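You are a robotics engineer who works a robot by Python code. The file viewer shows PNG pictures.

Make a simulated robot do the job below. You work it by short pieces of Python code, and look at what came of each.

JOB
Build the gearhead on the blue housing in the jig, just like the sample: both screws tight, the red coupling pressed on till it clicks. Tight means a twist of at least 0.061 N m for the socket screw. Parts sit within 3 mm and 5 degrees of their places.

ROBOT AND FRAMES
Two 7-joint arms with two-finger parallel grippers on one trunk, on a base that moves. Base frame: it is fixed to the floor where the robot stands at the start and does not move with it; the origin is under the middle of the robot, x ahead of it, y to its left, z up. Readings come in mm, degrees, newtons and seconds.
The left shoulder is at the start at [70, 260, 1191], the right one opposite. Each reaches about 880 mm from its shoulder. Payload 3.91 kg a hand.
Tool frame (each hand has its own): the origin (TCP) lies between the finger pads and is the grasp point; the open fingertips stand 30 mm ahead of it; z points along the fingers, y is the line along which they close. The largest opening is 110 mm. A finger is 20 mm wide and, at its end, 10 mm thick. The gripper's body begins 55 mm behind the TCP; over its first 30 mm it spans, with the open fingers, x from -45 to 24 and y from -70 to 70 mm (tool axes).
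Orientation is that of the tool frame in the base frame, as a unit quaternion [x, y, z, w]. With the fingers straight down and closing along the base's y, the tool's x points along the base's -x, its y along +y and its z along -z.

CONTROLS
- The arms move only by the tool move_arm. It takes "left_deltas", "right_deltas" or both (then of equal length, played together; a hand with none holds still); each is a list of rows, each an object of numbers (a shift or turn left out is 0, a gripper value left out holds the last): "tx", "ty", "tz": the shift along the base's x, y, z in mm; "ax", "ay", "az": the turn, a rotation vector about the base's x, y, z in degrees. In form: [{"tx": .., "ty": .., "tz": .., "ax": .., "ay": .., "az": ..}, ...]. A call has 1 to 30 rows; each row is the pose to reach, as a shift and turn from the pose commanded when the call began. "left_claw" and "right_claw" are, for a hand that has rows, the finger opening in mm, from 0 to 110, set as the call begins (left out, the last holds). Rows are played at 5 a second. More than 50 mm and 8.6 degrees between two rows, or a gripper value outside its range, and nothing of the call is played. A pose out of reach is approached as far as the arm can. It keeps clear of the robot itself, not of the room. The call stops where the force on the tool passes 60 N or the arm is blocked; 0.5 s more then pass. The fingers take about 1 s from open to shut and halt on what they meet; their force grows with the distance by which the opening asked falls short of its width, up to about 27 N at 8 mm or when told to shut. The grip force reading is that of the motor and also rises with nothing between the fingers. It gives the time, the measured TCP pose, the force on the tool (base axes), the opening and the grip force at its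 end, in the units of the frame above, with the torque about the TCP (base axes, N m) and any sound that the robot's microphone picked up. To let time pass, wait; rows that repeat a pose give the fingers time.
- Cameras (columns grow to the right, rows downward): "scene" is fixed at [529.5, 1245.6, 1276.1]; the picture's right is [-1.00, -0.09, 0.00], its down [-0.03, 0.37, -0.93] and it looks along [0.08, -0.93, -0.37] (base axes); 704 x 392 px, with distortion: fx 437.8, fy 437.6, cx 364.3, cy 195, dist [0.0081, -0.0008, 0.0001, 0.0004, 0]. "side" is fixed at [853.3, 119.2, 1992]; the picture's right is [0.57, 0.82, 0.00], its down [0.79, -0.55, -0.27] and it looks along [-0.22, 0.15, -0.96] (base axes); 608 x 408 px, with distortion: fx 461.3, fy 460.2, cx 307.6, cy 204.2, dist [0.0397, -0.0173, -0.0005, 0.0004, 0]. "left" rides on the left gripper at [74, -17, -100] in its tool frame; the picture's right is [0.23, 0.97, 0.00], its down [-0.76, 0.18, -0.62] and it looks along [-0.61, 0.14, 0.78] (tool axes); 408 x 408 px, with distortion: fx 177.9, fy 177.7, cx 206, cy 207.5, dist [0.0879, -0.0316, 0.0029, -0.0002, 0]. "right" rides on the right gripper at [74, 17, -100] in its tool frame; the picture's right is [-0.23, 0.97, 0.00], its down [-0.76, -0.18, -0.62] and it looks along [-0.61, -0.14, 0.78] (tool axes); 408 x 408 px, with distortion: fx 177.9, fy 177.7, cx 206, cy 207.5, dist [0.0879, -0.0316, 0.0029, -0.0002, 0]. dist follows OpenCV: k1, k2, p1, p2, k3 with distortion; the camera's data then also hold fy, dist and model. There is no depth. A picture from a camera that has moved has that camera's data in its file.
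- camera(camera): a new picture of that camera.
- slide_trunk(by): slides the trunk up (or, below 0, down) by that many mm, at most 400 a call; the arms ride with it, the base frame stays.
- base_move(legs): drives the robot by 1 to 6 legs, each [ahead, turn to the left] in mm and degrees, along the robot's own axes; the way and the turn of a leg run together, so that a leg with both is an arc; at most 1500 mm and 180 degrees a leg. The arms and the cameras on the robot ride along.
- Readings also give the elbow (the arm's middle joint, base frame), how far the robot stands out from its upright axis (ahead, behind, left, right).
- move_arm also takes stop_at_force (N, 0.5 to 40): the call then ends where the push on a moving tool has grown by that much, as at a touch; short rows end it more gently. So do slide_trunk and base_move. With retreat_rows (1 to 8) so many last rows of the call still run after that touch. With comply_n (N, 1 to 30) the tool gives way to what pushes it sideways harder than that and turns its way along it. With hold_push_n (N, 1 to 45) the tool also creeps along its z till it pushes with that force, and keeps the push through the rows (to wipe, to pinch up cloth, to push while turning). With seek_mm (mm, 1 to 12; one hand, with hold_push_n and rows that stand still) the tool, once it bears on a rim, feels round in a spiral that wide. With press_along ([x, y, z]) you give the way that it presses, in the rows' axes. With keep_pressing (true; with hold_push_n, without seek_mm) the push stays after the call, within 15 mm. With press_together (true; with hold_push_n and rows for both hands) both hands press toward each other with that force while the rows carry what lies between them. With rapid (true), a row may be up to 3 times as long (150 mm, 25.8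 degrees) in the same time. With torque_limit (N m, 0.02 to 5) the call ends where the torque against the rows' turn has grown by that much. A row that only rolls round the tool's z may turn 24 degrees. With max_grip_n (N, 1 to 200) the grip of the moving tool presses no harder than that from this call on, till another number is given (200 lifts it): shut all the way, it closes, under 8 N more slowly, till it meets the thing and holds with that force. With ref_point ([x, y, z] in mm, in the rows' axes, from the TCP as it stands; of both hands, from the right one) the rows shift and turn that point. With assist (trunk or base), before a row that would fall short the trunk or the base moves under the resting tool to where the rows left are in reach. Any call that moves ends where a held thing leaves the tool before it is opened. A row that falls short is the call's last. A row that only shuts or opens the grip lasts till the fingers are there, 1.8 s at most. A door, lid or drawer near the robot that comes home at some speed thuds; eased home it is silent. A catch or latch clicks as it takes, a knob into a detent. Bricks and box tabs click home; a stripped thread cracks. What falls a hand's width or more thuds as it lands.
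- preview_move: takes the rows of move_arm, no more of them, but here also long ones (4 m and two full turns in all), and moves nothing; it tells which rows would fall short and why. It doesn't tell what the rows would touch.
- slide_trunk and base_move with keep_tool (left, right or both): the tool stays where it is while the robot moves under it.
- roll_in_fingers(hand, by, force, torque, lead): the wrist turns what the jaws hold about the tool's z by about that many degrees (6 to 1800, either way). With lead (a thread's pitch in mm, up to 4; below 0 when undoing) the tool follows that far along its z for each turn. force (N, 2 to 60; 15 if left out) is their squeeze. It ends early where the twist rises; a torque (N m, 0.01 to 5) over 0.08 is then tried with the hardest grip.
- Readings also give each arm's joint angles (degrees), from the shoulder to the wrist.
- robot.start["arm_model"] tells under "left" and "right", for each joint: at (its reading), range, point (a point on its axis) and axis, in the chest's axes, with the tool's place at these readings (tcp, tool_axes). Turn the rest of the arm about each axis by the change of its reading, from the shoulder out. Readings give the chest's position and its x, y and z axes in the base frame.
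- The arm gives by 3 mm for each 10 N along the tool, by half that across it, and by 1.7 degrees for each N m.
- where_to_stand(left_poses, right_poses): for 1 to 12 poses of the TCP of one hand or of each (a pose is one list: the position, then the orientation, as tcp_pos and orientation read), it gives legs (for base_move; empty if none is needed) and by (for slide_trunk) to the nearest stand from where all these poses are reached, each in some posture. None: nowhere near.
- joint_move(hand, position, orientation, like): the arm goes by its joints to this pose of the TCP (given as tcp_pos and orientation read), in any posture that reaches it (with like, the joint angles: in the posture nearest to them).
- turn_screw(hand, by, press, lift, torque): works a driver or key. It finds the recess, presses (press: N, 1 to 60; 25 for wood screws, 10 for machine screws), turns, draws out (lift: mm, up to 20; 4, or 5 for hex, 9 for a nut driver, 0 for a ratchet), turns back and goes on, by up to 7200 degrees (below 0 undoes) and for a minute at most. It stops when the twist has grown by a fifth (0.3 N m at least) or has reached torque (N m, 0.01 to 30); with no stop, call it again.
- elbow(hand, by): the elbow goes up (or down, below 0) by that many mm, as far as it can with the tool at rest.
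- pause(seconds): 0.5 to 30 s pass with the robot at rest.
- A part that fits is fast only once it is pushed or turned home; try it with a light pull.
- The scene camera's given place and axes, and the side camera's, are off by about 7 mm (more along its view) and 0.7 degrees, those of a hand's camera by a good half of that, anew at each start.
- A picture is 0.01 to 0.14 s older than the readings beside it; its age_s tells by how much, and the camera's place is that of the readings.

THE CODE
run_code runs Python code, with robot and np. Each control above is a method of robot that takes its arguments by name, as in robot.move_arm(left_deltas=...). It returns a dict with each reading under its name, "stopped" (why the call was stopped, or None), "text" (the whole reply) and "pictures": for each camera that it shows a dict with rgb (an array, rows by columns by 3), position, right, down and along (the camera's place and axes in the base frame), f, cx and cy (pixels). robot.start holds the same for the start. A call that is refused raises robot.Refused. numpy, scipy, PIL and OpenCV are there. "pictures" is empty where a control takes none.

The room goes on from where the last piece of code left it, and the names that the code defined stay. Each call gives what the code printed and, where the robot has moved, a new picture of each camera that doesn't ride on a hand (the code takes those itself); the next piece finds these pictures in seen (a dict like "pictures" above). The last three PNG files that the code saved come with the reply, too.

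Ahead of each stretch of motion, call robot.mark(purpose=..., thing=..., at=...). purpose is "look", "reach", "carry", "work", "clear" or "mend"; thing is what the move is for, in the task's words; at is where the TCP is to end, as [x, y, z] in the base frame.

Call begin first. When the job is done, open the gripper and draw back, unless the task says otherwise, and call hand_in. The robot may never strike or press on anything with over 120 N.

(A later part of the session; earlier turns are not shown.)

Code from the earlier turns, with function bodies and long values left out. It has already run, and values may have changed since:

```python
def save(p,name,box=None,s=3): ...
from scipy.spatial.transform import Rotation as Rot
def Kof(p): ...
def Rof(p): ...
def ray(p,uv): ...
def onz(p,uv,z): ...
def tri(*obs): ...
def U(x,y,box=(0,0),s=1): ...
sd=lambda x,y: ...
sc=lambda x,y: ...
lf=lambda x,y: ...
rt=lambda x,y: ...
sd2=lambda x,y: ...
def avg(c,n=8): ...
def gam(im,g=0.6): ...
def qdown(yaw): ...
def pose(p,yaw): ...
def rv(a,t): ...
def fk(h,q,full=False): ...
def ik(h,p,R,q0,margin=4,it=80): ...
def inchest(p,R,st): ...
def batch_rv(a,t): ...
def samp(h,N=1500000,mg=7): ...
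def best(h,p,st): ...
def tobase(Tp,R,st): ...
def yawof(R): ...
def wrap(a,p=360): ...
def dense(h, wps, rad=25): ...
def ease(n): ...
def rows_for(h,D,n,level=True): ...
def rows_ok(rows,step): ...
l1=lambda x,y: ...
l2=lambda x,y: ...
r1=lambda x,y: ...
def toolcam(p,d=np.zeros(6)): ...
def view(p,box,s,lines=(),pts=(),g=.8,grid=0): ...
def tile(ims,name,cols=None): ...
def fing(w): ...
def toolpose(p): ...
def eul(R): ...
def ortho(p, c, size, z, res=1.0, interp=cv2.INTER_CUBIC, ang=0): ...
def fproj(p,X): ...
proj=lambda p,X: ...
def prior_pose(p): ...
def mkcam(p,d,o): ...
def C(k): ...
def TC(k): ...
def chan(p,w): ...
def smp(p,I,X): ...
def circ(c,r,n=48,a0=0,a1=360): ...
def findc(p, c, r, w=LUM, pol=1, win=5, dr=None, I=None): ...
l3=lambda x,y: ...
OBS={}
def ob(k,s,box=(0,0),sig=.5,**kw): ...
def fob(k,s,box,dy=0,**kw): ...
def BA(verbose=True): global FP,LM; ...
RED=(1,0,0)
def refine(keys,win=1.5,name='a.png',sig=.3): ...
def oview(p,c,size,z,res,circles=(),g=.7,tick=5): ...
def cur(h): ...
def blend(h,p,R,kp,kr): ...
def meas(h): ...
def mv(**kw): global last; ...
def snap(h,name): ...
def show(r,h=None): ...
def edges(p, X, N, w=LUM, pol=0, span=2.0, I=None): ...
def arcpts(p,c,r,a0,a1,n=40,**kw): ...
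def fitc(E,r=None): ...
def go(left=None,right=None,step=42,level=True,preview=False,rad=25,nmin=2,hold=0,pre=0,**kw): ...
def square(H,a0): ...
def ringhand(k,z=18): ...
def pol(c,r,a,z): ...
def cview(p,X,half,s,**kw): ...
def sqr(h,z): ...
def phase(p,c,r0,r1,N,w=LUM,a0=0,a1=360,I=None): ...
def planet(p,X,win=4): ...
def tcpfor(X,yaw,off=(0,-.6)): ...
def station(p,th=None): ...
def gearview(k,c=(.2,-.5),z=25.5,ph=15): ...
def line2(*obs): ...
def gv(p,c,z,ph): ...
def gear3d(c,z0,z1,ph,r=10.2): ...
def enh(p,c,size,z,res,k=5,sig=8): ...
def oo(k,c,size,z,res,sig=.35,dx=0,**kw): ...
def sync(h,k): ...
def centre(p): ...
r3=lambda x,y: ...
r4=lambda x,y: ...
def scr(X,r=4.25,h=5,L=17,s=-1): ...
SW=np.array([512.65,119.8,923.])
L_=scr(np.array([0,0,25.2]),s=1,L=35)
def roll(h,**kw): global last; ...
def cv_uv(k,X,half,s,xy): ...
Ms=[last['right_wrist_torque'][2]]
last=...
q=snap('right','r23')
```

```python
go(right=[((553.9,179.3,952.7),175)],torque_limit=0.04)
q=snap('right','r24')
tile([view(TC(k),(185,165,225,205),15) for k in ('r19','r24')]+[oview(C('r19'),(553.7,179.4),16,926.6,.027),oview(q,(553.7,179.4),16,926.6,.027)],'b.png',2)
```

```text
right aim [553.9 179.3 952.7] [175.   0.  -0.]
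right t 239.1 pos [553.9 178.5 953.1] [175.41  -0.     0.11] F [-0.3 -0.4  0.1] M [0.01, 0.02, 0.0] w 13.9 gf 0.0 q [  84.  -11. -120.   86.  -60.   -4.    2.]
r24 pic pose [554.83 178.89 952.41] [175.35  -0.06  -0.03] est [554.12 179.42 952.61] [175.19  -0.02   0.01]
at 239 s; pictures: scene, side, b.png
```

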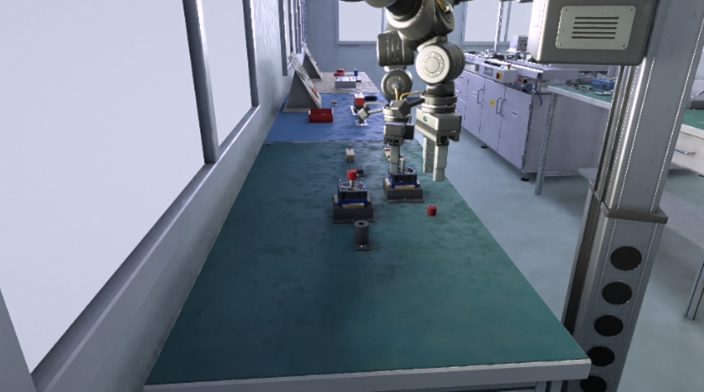

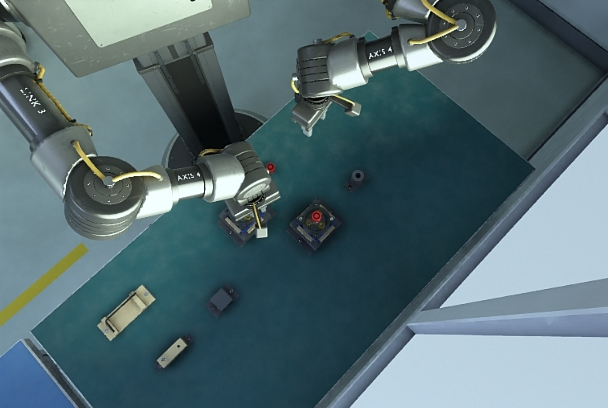

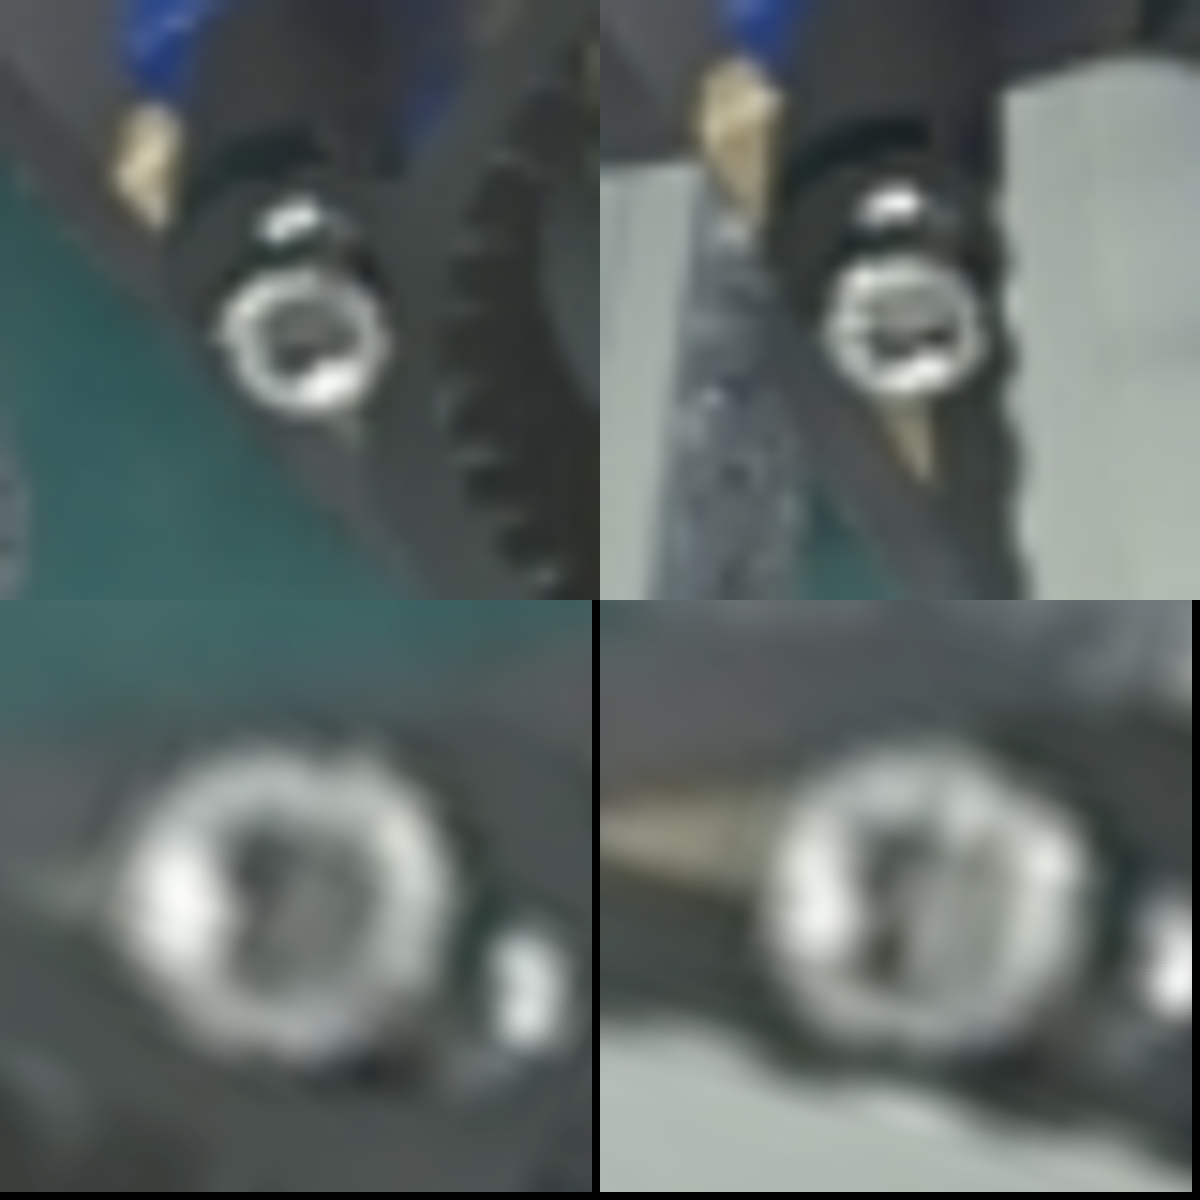

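```python
mv(right_deltas=[{'tz':-.5}]*2,right_claw=0)
mv(right_deltas=[{'az':-a} for a in (3,9,17,25,33,41,49,55,58)],torque_limit=0.075)
```

```text
right aim [554.12 179.42 952.11] [175.19  -0.02   0.01]
right t 239.9 pos [553.7 179.9 951.9] [175.41  -0.     0.11] F [-0.2  0.   0.2] M [-0.03, 0.04, -0.03] w 7.1 gf 26.9 q [  84.  -11. -120.   86.  -60.   -4.    2.]
right aim [554.03 179.52 952.07] [117.26  -0.05   0.01]
right t 241.1 pos [554.1 179.9 951.9] [166.45   0.11   0.01] F [-1.6 -0.5  0.8] M [0.05, 0.01, -0.05] w 6.7 gf 27.1 q [  83.  -10. -119.   86.  -62.   -5.   10.]
   >> stopped in row 3 (right hand): the torque grew by the amount asked; the commanded pose is now the measured one
STOPPED stopped in row 3 (right hand): the torque grew by the amount asked; the commanded pose is now the measured one
at 241 s; pictures: scene, side
```

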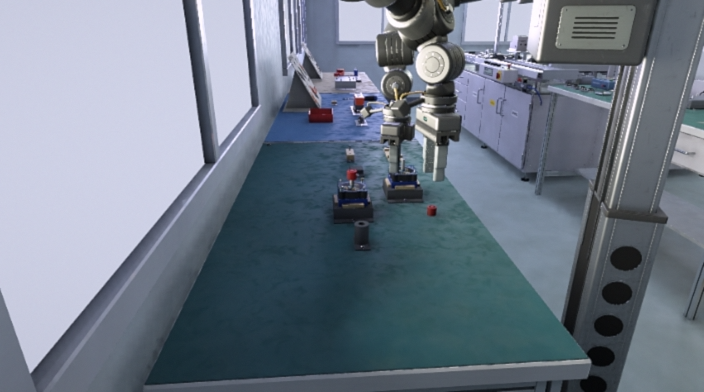

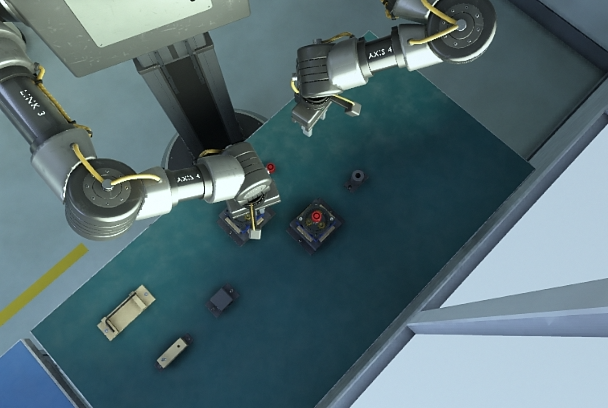

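```python
mv(right_deltas=[{'az':-a} for a in (6,16,26,36)],torque_limit=0.25)
robot.mark(purpose='clear',thing='socket screw',at=[554,180,995])
mv(right_deltas=[{'tz':0.}],right_claw=20)
snap('right','r25')
x,y,z=cur('right')[0];SB=onz(C('r12'),OBS['r12','scB'][0],889.3);print(SB)
robot.mark(purpose='reach',thing='second socket screw',at=[float(SB[0]),float(SB[1]),914.7])
go(right=[((x,y,997),135),((*SB[:2],975),180),((*SB[:2],926),180)],rad=20)
p=snap('right','r26')
tile([cview(p,SB-[0,0,8],35,10,lines=scr(SB)),oview(p,SB,30,SB[2],.045,[(SB,4.25),(p['T'],1)])],'b.png')
```

```text
right aim [554.1 179.9 951.9] [130.45   0.08   0.08]
right t 242.6 pos [553.7 179.5 953.7] [130.56   0.11   0.3 ] F [-1.   0.2 -0.7] M [-0.06, 0.02, 0.03] w 7.3 gf 27.7 q [  79.   -8. -112.   85.  -68.   -9.   42.]
right aim [554.02 179.82 952.26] [130.48   0.09   0.15]
right t 243.1 pos [553.9 179.9 953.5] [130.56   0.22   0.35] F [-0.5 -0.2  0. ] M [-0.02, 0.01, 0.01] w 20.2 gf 0.0 q [  79.   -8. -112.   85.  -68.   -9.   42.]
   >> left_mean force: [-0.17, 0.09, 0.07]
   >> right_mean force: [-0.07, -0.35, -0.05]
r25 pic pose [554.87 178.7  953.7 ] [130.54   0.09   0.12] est [554.2  179.86 952.8 ] [130.52   0.12   0.18]
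[ 717.18 -182.23  889.3 ]
right aim [ 717.18 -182.23  926.  ] [180.   0.  -0.]
right t 246.6 pos [ 715.  -183.2  924.8] [-179.89   -0.11    0.23] F [0.2 0.1 0.4] M [0.01, -0.02, 0.02] w 20.2 gf 0.0 q [  79.   13. -126.   40.  -54.   21.  -63.]
r26 pic pose [ 716.08 -183.54  925.42] [180.    -0.16   0.09] est [ 716.03 -182.6   925.35] [-179.96   -0.09    0.11]
at 247 s; pictures: scene, side, b.png
```

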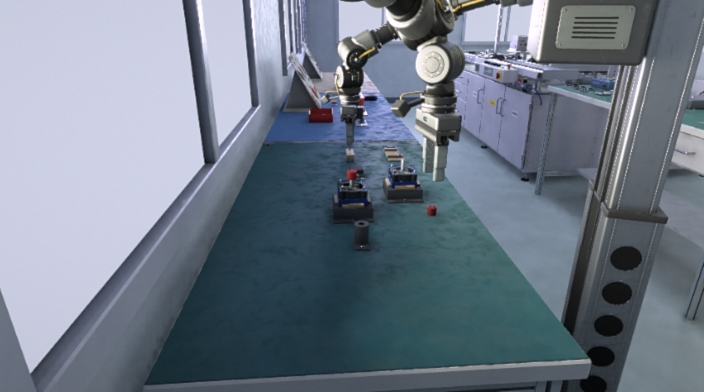

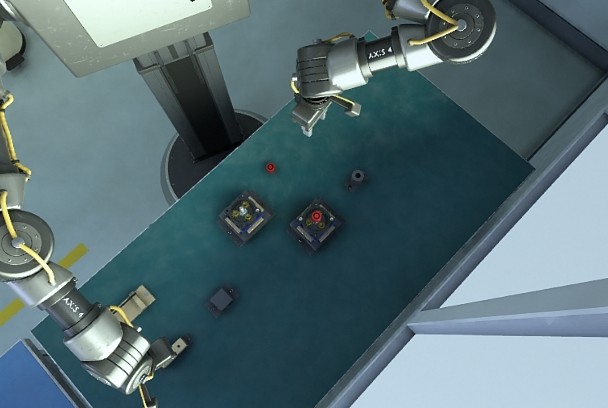

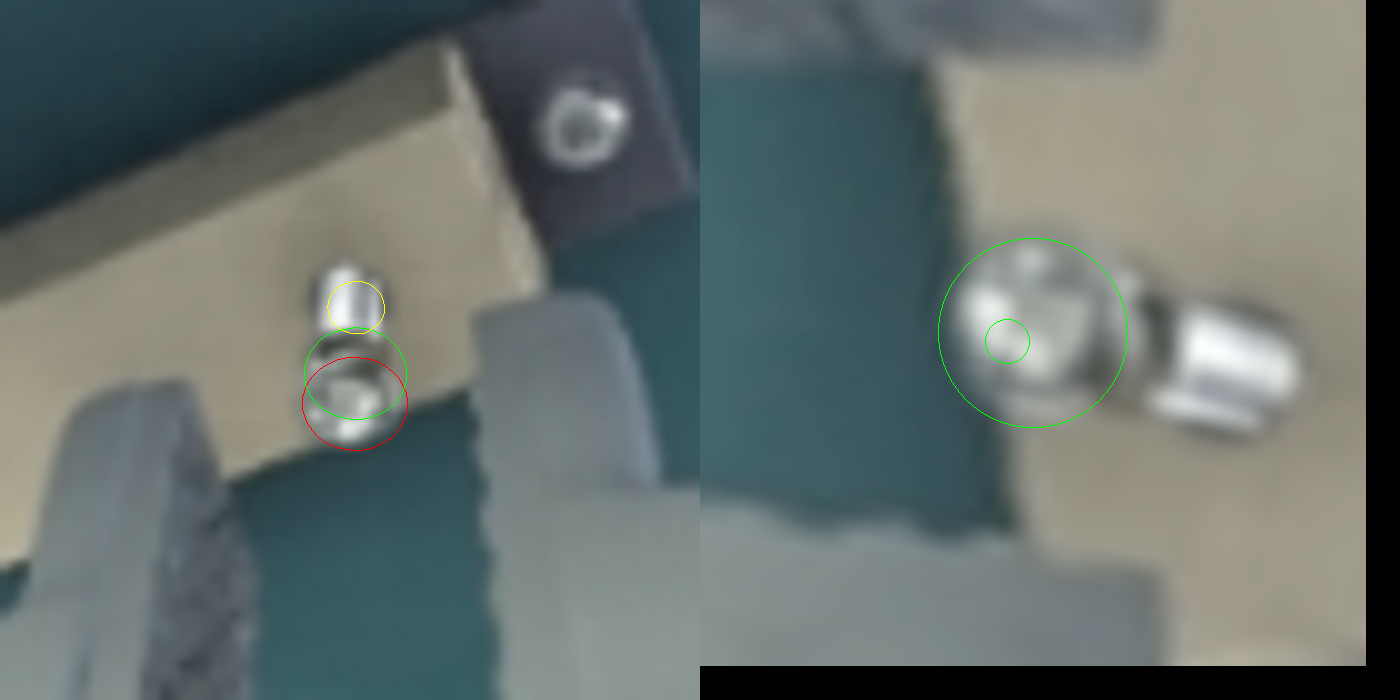

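```python
go(right=[((717.4,-182.2,914.5),180)],step=6)
mv(right_deltas=[{'tz':0.}]*2,right_claw=0)
p=snap('right','r27');assert 5<last['right_grip_width']<9.5
x,y,z=cur('right')[0]
robot.mark(purpose='carry',thing='second socket screw',at=[512.6,119.8,956])
go(right=[((x,y,960),180),((650,-90,1005),-178),((*SW[:2],1005),-170),((*SW[:2],989),-170)],rad=20,step=36,hold=1)
p=snap('right','r28');Hh=findc(p,np.r_[SW[:2],918],2.3,win=2.5);print(Hh)
tile([view(TC(k),(170,140,240,220),9,L_) for k in ('r27','r28')]+[oview(p,SW,30,918,.05,[(SW,2.6),(Hh[0],.5)])],'b.png')
```

```text
right aim [ 717.4 -182.2  914.5] [180.   0.  -0.]
right t 247.5 pos [ 718.3 -181.4  915.1] [-180.     -0.23    0.23] F [ 0.1 -0.2 -0.2] M [0.0, 0.04, 0.01] w 20.2 gf 0.2 q [  78.   11. -128.   36.  -53.   22.  -64.]
right aim [ 717.58 -182.04  914.62] [-180.     -0.07    0.07]
right t 248.5 pos [ 718.5 -181.4  915. ] [-180.     -0.23    0.23] F [ 0.3 -0.2 -1.2] M [-0.01, -0.02, 0.04] w 7.1 gf 27.1 q [  77.   11. -128.   36.  -53.   23.  -64.]
   >> left_mean force: [-0.09, 0.07, -0.02]
   >> right_mean force: [0.08, -0.24, -0.04]
r27 pic pose [ 717.93 -183.05  915.53] [179.89  -0.22   0.06] est [ 717.75 -181.89  914.89] [179.97  -0.15   0.1 ]
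right aim [512.65 119.8  989.  ] [-170.    0.   -0.]
right t 251.9 pos [513.2 120.5 988.8] [-170.24    0.01    0.11] F [0.4 0.5 0.5] M [0.02, -0.01, -0.02] w 7.1 gf 26.9 q [  83.    1. -111.  105.  -71.  -12.   -7.]
r28 pic pose [513.46 118.53 988.53] [-170.17    0.02    0.12] est [513.02 120.02 988.73] [-170.14    0.01    0.08]
(array([511.24, 119.71, 918.  ]), np.float64(3.797969002498649))
at 252 s; pictures: scene, side, b.png
```

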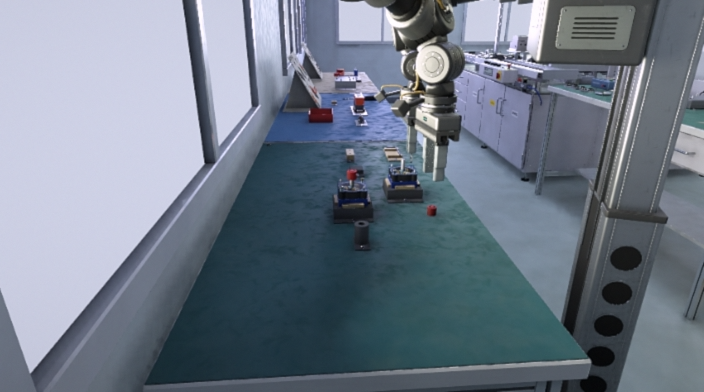

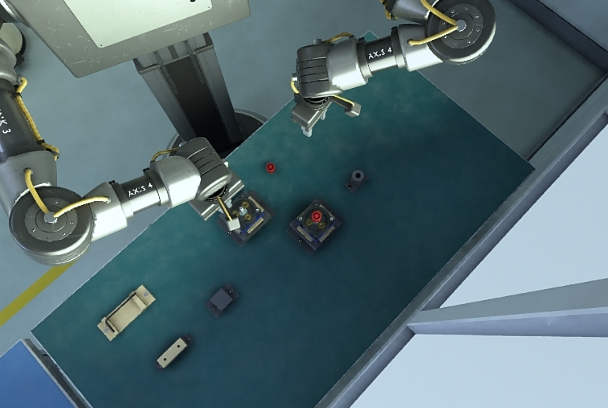

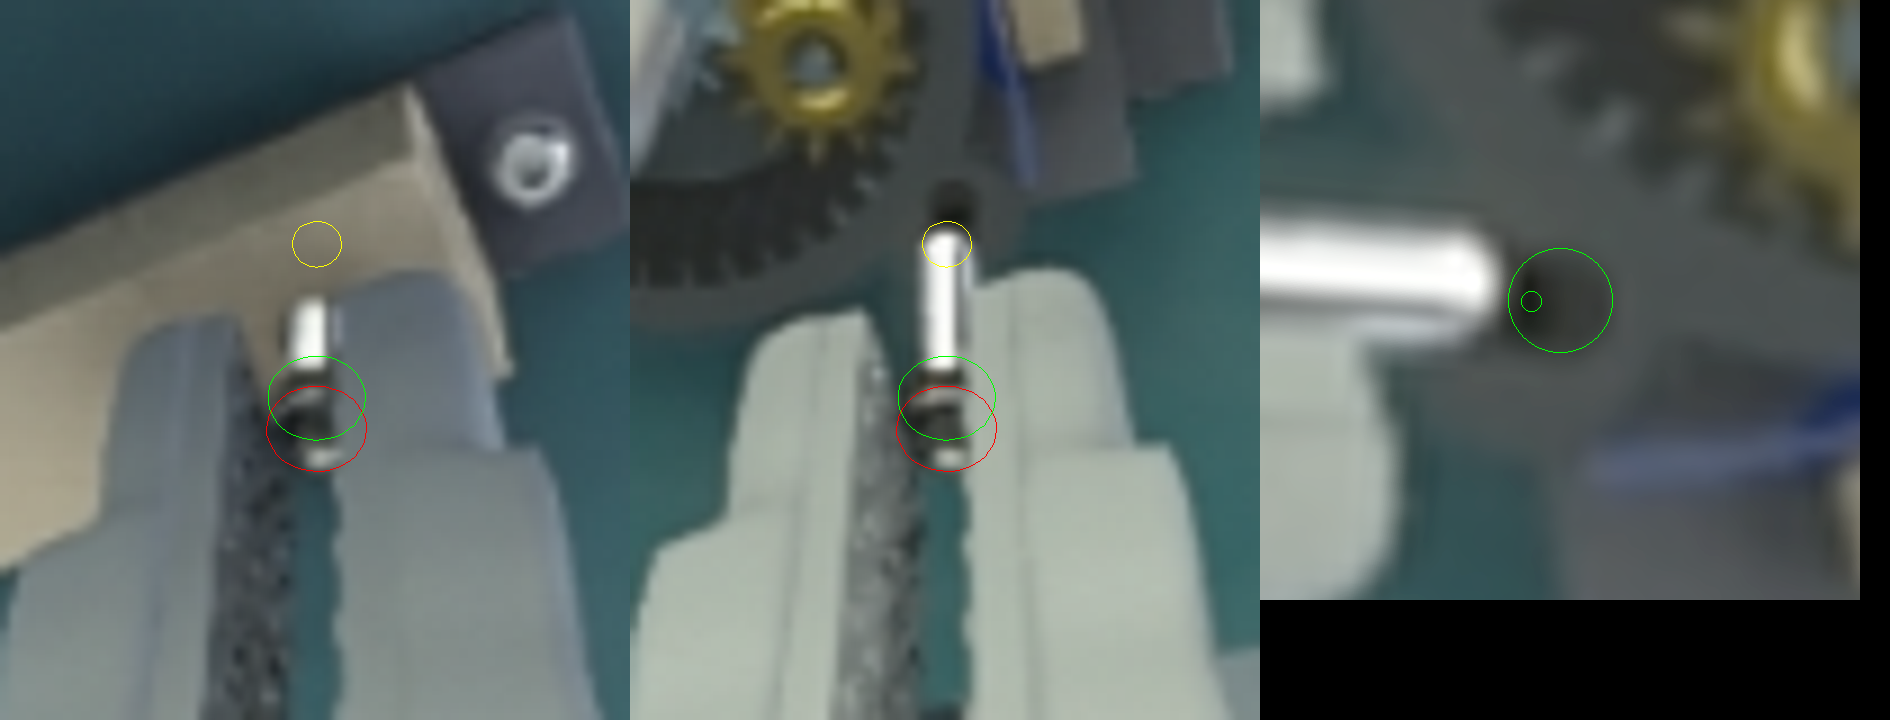

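```python
go(right=[((512.6,119.4,986),-170),((512.5,119.2,955.5),-170)],step=3.5,rad=1,stop_at_force=3)
q=snap('right','r29')
tile([view(TC(k),(160,130,250,230),8,L_) for k in ('r17','r29')],'b.png')
```

```text
right aim [512.5 119.2 955.5] [-170.    0.   -0.]
right t 255.4 pos [513.9 117.9 956.9] [-169.67    0.09   -0.24] F [-0.8  0.6  0.8] M [0.0, -0.01, -0.01] w 7.1 gf 27.2 q [  80.    1. -114.  101.  -69.  -15.  -11.]
   >> stopped in row 13 (right hand): the force on the tool changed by as much as was asked; the commanded pose now lies on the row's line, as far along as the tool got
STOPPED stopped in row 13 (right hand): the force on the tool changed by as much as was asked; the commanded pose now lies on the row's line, as far along as the tool got
r29 pic pose [511.48 117.64 956.36] [-169.67   -0.02   -0.35] est [513.11 118.18 956.68] [-169.67    0.06   -0.27]
at 255 s; pictures: scene, side, b.png
```

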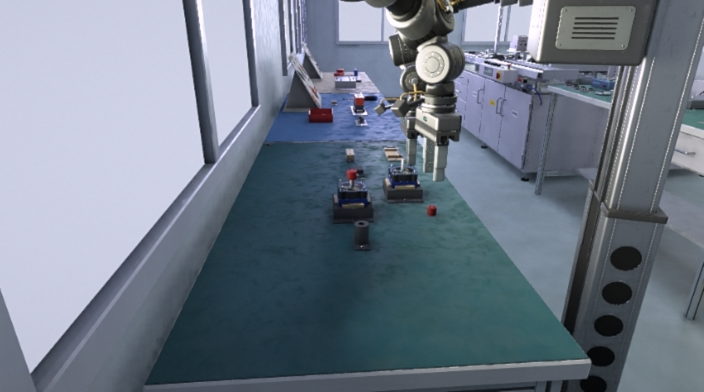

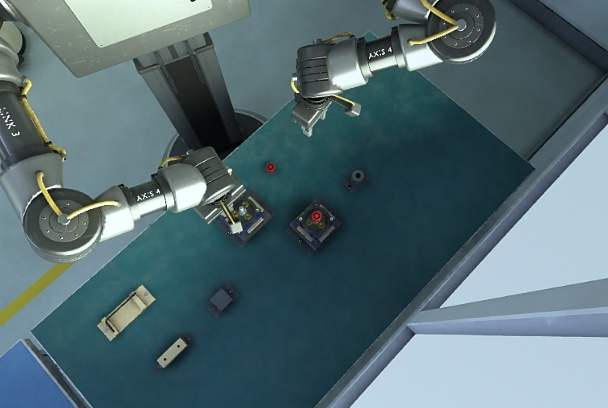

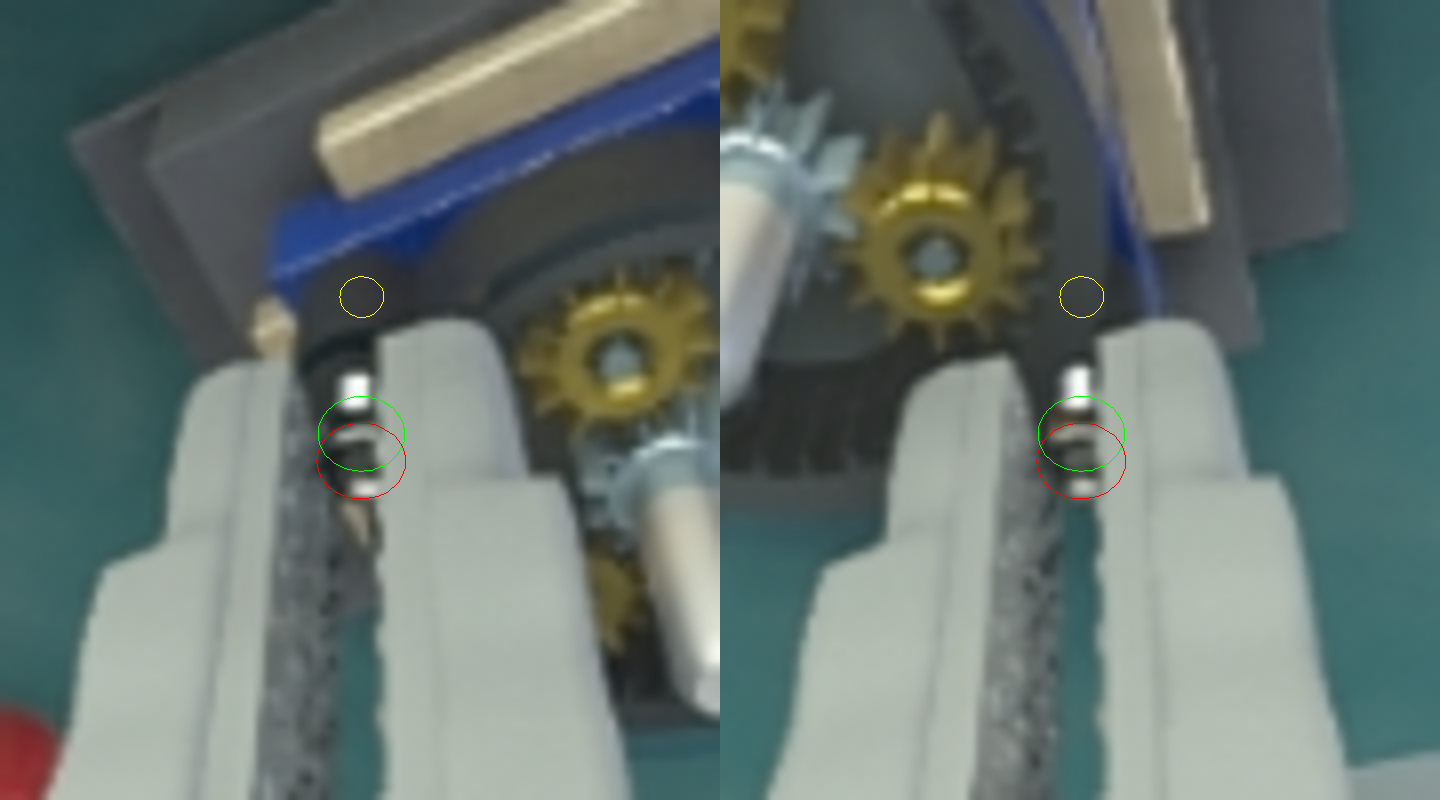

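```python
robot.mark(purpose='work',thing='second socket screw',at=[512.6,119.5,952.5])
roll('right',by=1800,lead=0.8,force=15,torque=0.09)
q=snap('right','r30')
tile([view(TC(k),(160,130,250,230),8,L_) for k in ('r24','r30')],'b.png')
```

```text
right t 317.1 pos [511.5 118.1 952.7] [28.49  0.86 -0.34] F [-0.6  0.3 -1.1] M [0.05, -0.03, -0.02] w 14.1 gf 0.0 q [ 69.   4. -98.  98. -84. -21. 146.]
   >> left_mean force: [0.32, 0.03, -0.11]
   >> right_mean force: [0.74, -0.04, 0.27]
   >> fingers rolled: 1780.0
   >> strokes: 11
r30 pic pose [512.94 120.1  953.23] [28.56  0.84 -0.31] est [511.87 119.06 952.8 ] [28.51  0.86 -0.33]
at 317 s; pictures: scene, side, b.png
```

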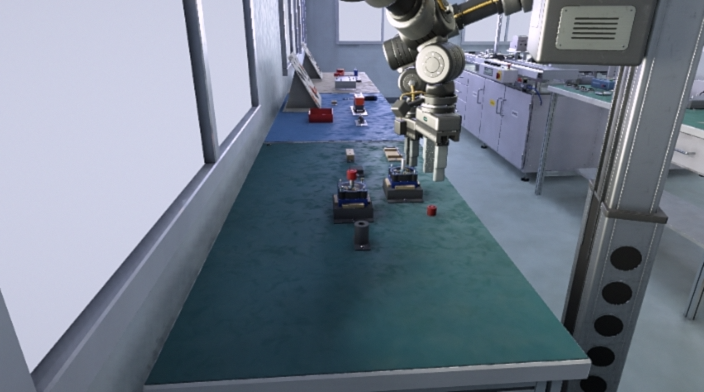

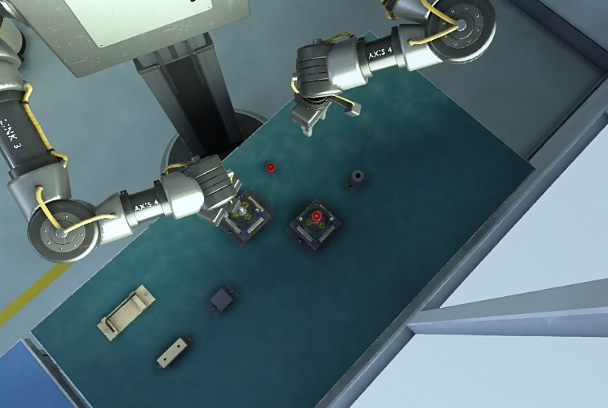

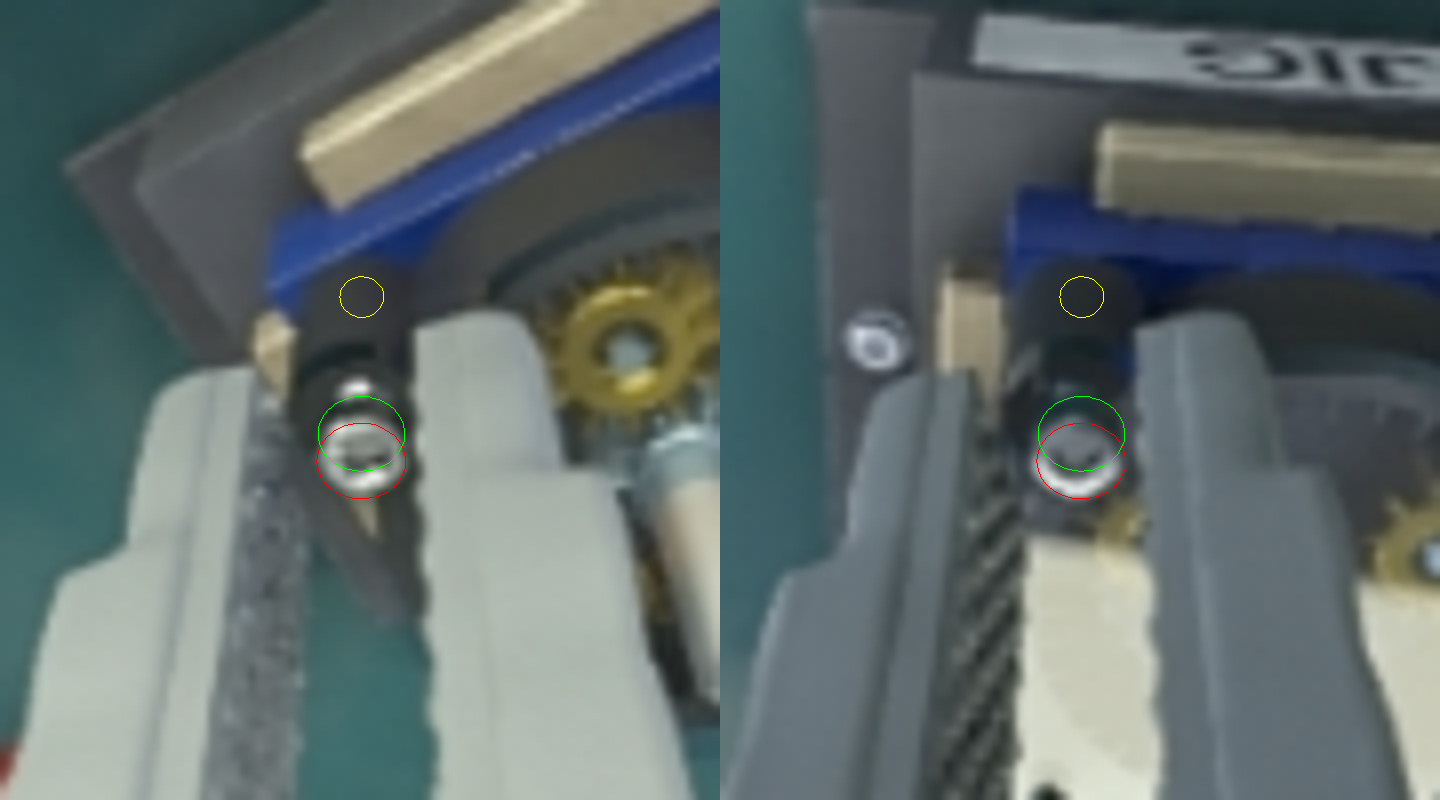

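```python
x,y,z=cur('right')[0];R_=cur('right')[1];fix=(qdown(yawof(R_))*R_.inv()).as_rotvec()
rows=[]
for u in ease(10):
    a=(Rot.from_euler('z',150*u,degrees=True)*Rot.from_rotvec(fix*u)).as_rotvec(degrees=True)
    rows.append(dict(tx=.1*u,tz=-.6*u,ax=float(a[0]),ay=float(a[1]),az=float(a[2])))
mv(right_deltas=rows)
snap('right','r31')
mv(right_deltas=[{'tz':0.}]*2,right_claw=0)
mv(right_deltas=[{'az':-float(a)} for a in [3,9]+list(range(17,114,8))],torque_limit=0.075)
tile([view(TC(k),(160,130,250,230),8,L_) for k in ('r24','r31')],'b.png')
```

```text
right aim [511.97 119.06 952.2 ] [178.51   0.    -0.  ]
right t 319.5 pos [511.1 118.4 952.5] [178.62  -0.11  -0.  ] F [ 0.4 -0.2 -0.4] M [-0.02, 0.01, 0.01] w 14.1 gf 0.1 q [  86.   -3. -125.  103.  -57.  -11.    4.]
r31 pic pose [511.57 118.21 953.18] [178.59  -0.08  -0.06] est [511.67 119.07 952.48] [178.56  -0.05  -0.02]
right aim [511.67 119.07 952.48] [178.56  -0.05  -0.02]
right t 320.2 pos [511.  118.3 952.5] [178.62  -0.11  -0.12] F [-0.3 -0.7  0.8] M [0.0, 0.0, 0.01] w 7.4 gf 27.0 q [  86.   -3. -125.  103.  -57.  -11.    4.]
   >> left_mean force: [-0.13, -0.07, 0.15]
   >> right_mean force: [-0.19, -0.35, 0.39]
right aim [511.54 118.92 952.48] [65.58  0.07 -0.04]
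right t 323.3 pos [511.5 117.6 952.5] [127.28   0.21   0.1 ] F [-0.5 -0.8  2. ] M [0.0, -0.01, -0.05] w 6.7 gf 27.1 q [  82.   -0. -118.  102.  -63.  -13.   53.]
   >> stopped in row 8 (right hand): the torque grew by the amount asked; the commanded pose is now the measured one
STOPPED stopped in row 8 (right hand): the torque grew by the amount asked; the commanded pose is now the measured one
at 323 s; pictures: scene, side, b.png
```

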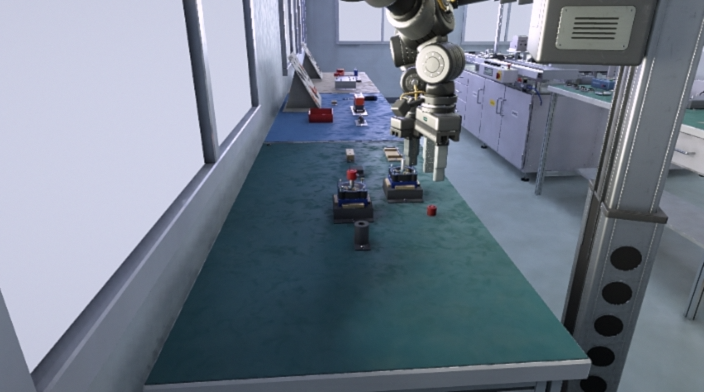

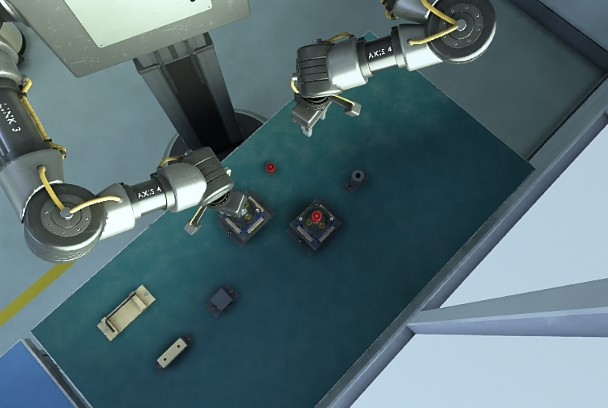

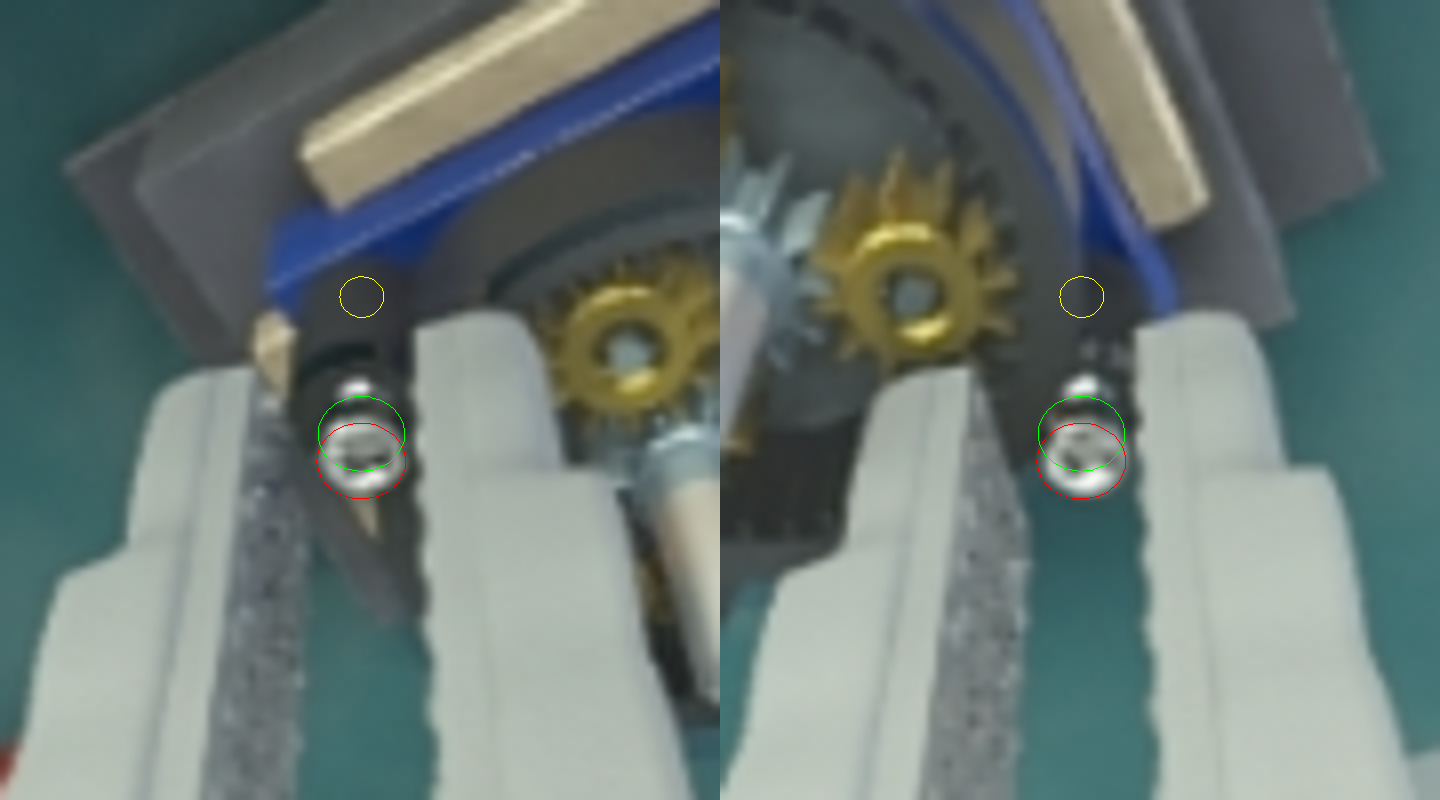

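```python
mv(right_deltas=[{'az':-a,'tz':.2} for a in (6,16,27,38,49,58)],torque_limit=0.25)
robot.mark(purpose='clear',thing='second socket screw',at=[560,-110,1040])
mv(right_deltas=[{'tz':0.}],right_claw=20)
q=snap('right','r32');p=snap('left','l38')
CP=findc(p,LM['coup'],7,RED,1,4);print(CP)
tile([view(TC('r32'),(160,130,250,230),7,L_),view(p,(230,120,408,260),5)],'b.png')
tile([cview(C(k),LM['coup']-[0,0,8],22,10) for k in ('l9','l10','l28','r7')],'a.png')
```

```text
right aim [511.5 117.6 952.7] [69.28  0.02  0.23]
right t 325.4 pos [512.3 117.  953. ] [69.64  0.07  0.09] F [-1.5 -3.   0.4] M [-0.05, 0.03, 0.08] w 7.0 gf 26.8 q [  78.    2. -111.  101.  -71.  -16.  108.]
right aim [511.66 117.48 952.76] [69.39  0.04  0.19]
right t 326.2 pos [511.6 119.2 952.5] [69.48  0.07  0.09] F [ 0.5  0.2 -0.3] M [-0.03, -0.02, -0.02] w 19.8 gf 0.0 q [  78.    2. -111.  101.  -71.  -16.  108.]
   >> left_mean force: [-0.25, -0.33, -0.08]
   >> right_mean force: [-0.29, -0.61, 0.29]
r32 pic pose [512.79 119.28 953.16] [69.39  0.1  -0.06] est [511.93 118.62 952.78] [69.41  0.06  0.09]
l38 pic pose [ 469.96  399.5  1019.16] [-160.34   -0.01   -0.11] est [ 469.82  399.97 1019.34] [-160.25    0.01   -0.12]
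(array([459.22, 275.6 , 870.21]), np.float64(3.2219702952854568))
at 326 s; pictures: scene, side, b.png, a.png
```

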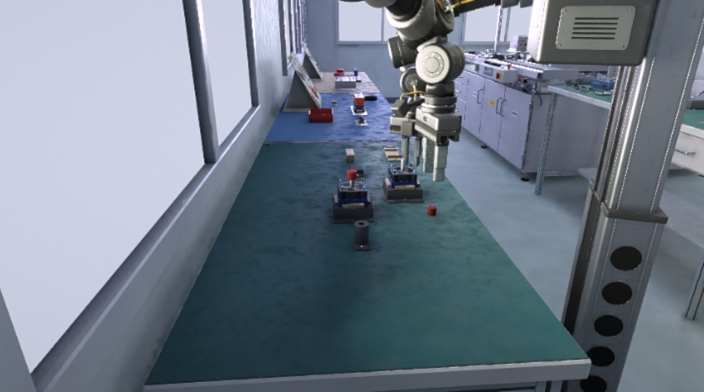

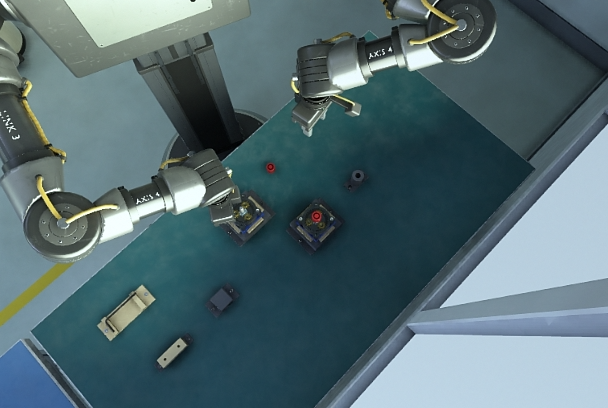

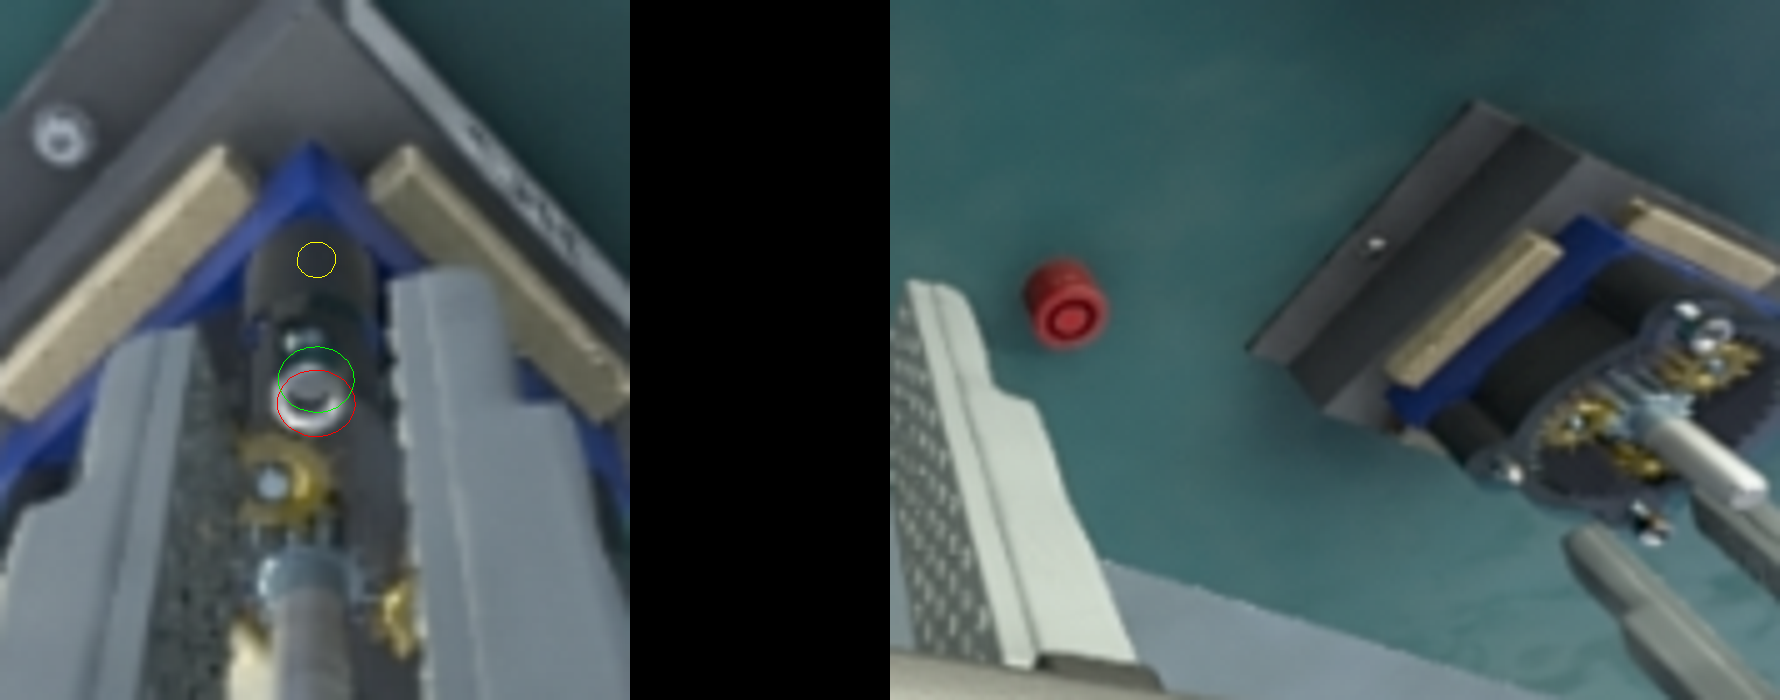

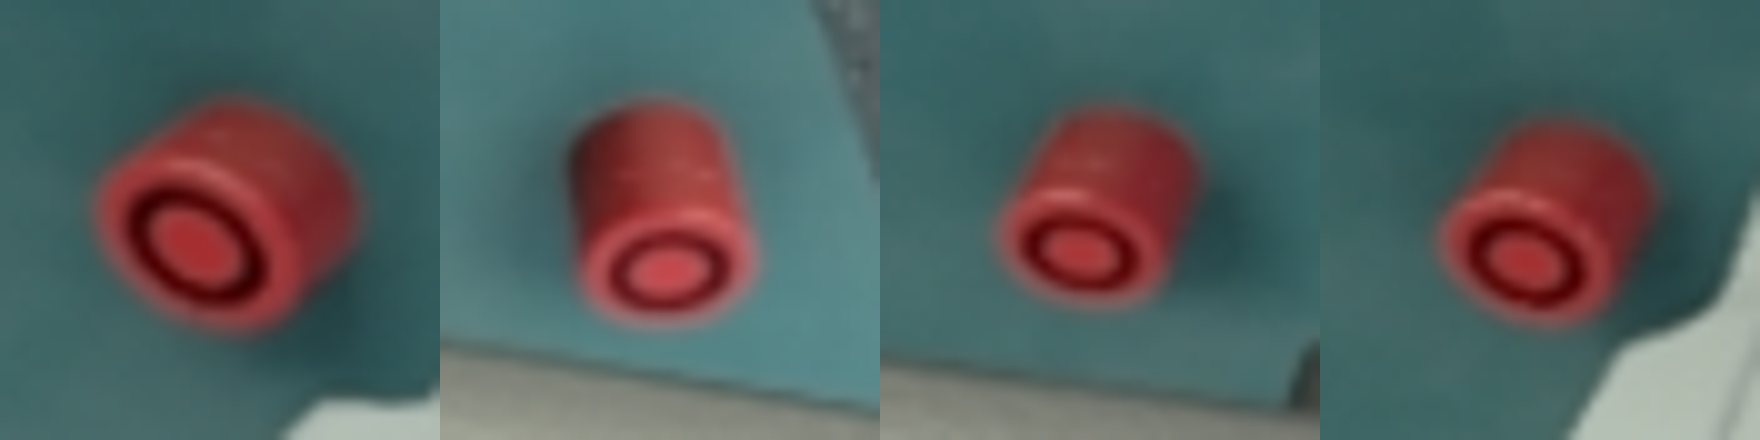

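```python
x,y,z=cur('right')[0];CP=np.array([458.9,274.3,870.2])
robot.mark(purpose='reach',thing='red coupling',at=[458.9,274.3,885])
go(right=[((x,y,995),70),((570,-90,1090),90)],left=[((460,300,990),-175),((*CP[:2],950),-180),((*CP[:2],912),-180)],rad=25)
p=snap('left','l39');snap('right','r33');X,s=findc(p,CP,7,RED,1,5);print(X,s)
tile([oview(p,X,40,870.2,.06,[(X,7),(X,11)]),view(C('r33'),(100,120,310,270),4)],'b.png')
```

```text
left aim [458.9 274.3 912. ] [-180.    0.   -0.]
left t 328.8 pos [460.2 274.  911. ] [179.89   0.23   0.  ] F [ 0.1 -0.1 -0.5] M [-0.04, -0.01, 0.02] w 43.7 gf 0.0 q [  74.   10. -122.  117.  -65.  -30.   25.]
right aim [ 570.  -90. 1090.] [90.  0. -0.]
right t 328.8 pos [ 569.9  -89.4 1089. ] [89.76 -0.24  0.24] F [0.1 0.  0.1] M [-0.02, -0.05, 0.01] w 19.8 gf 0.1 q [ 100.   31. -114.  110.  -69.    2.   68.]
l39 pic pose [459.78 272.05 911.99] [179.76   0.37  -0.04] est [459.56 273.88 911.59] [179.89   0.19  -0.01]
r33 pic pose [ 571.91  -90.52 1088.76] [89.88 -0.14  0.24] est [ 570.48  -89.58 1089.22] [89.88 -0.13  0.16]
[457.85 274.62 870.2 ] 5.543271005843214
at 329 s; pictures: scene, side, b.png
```

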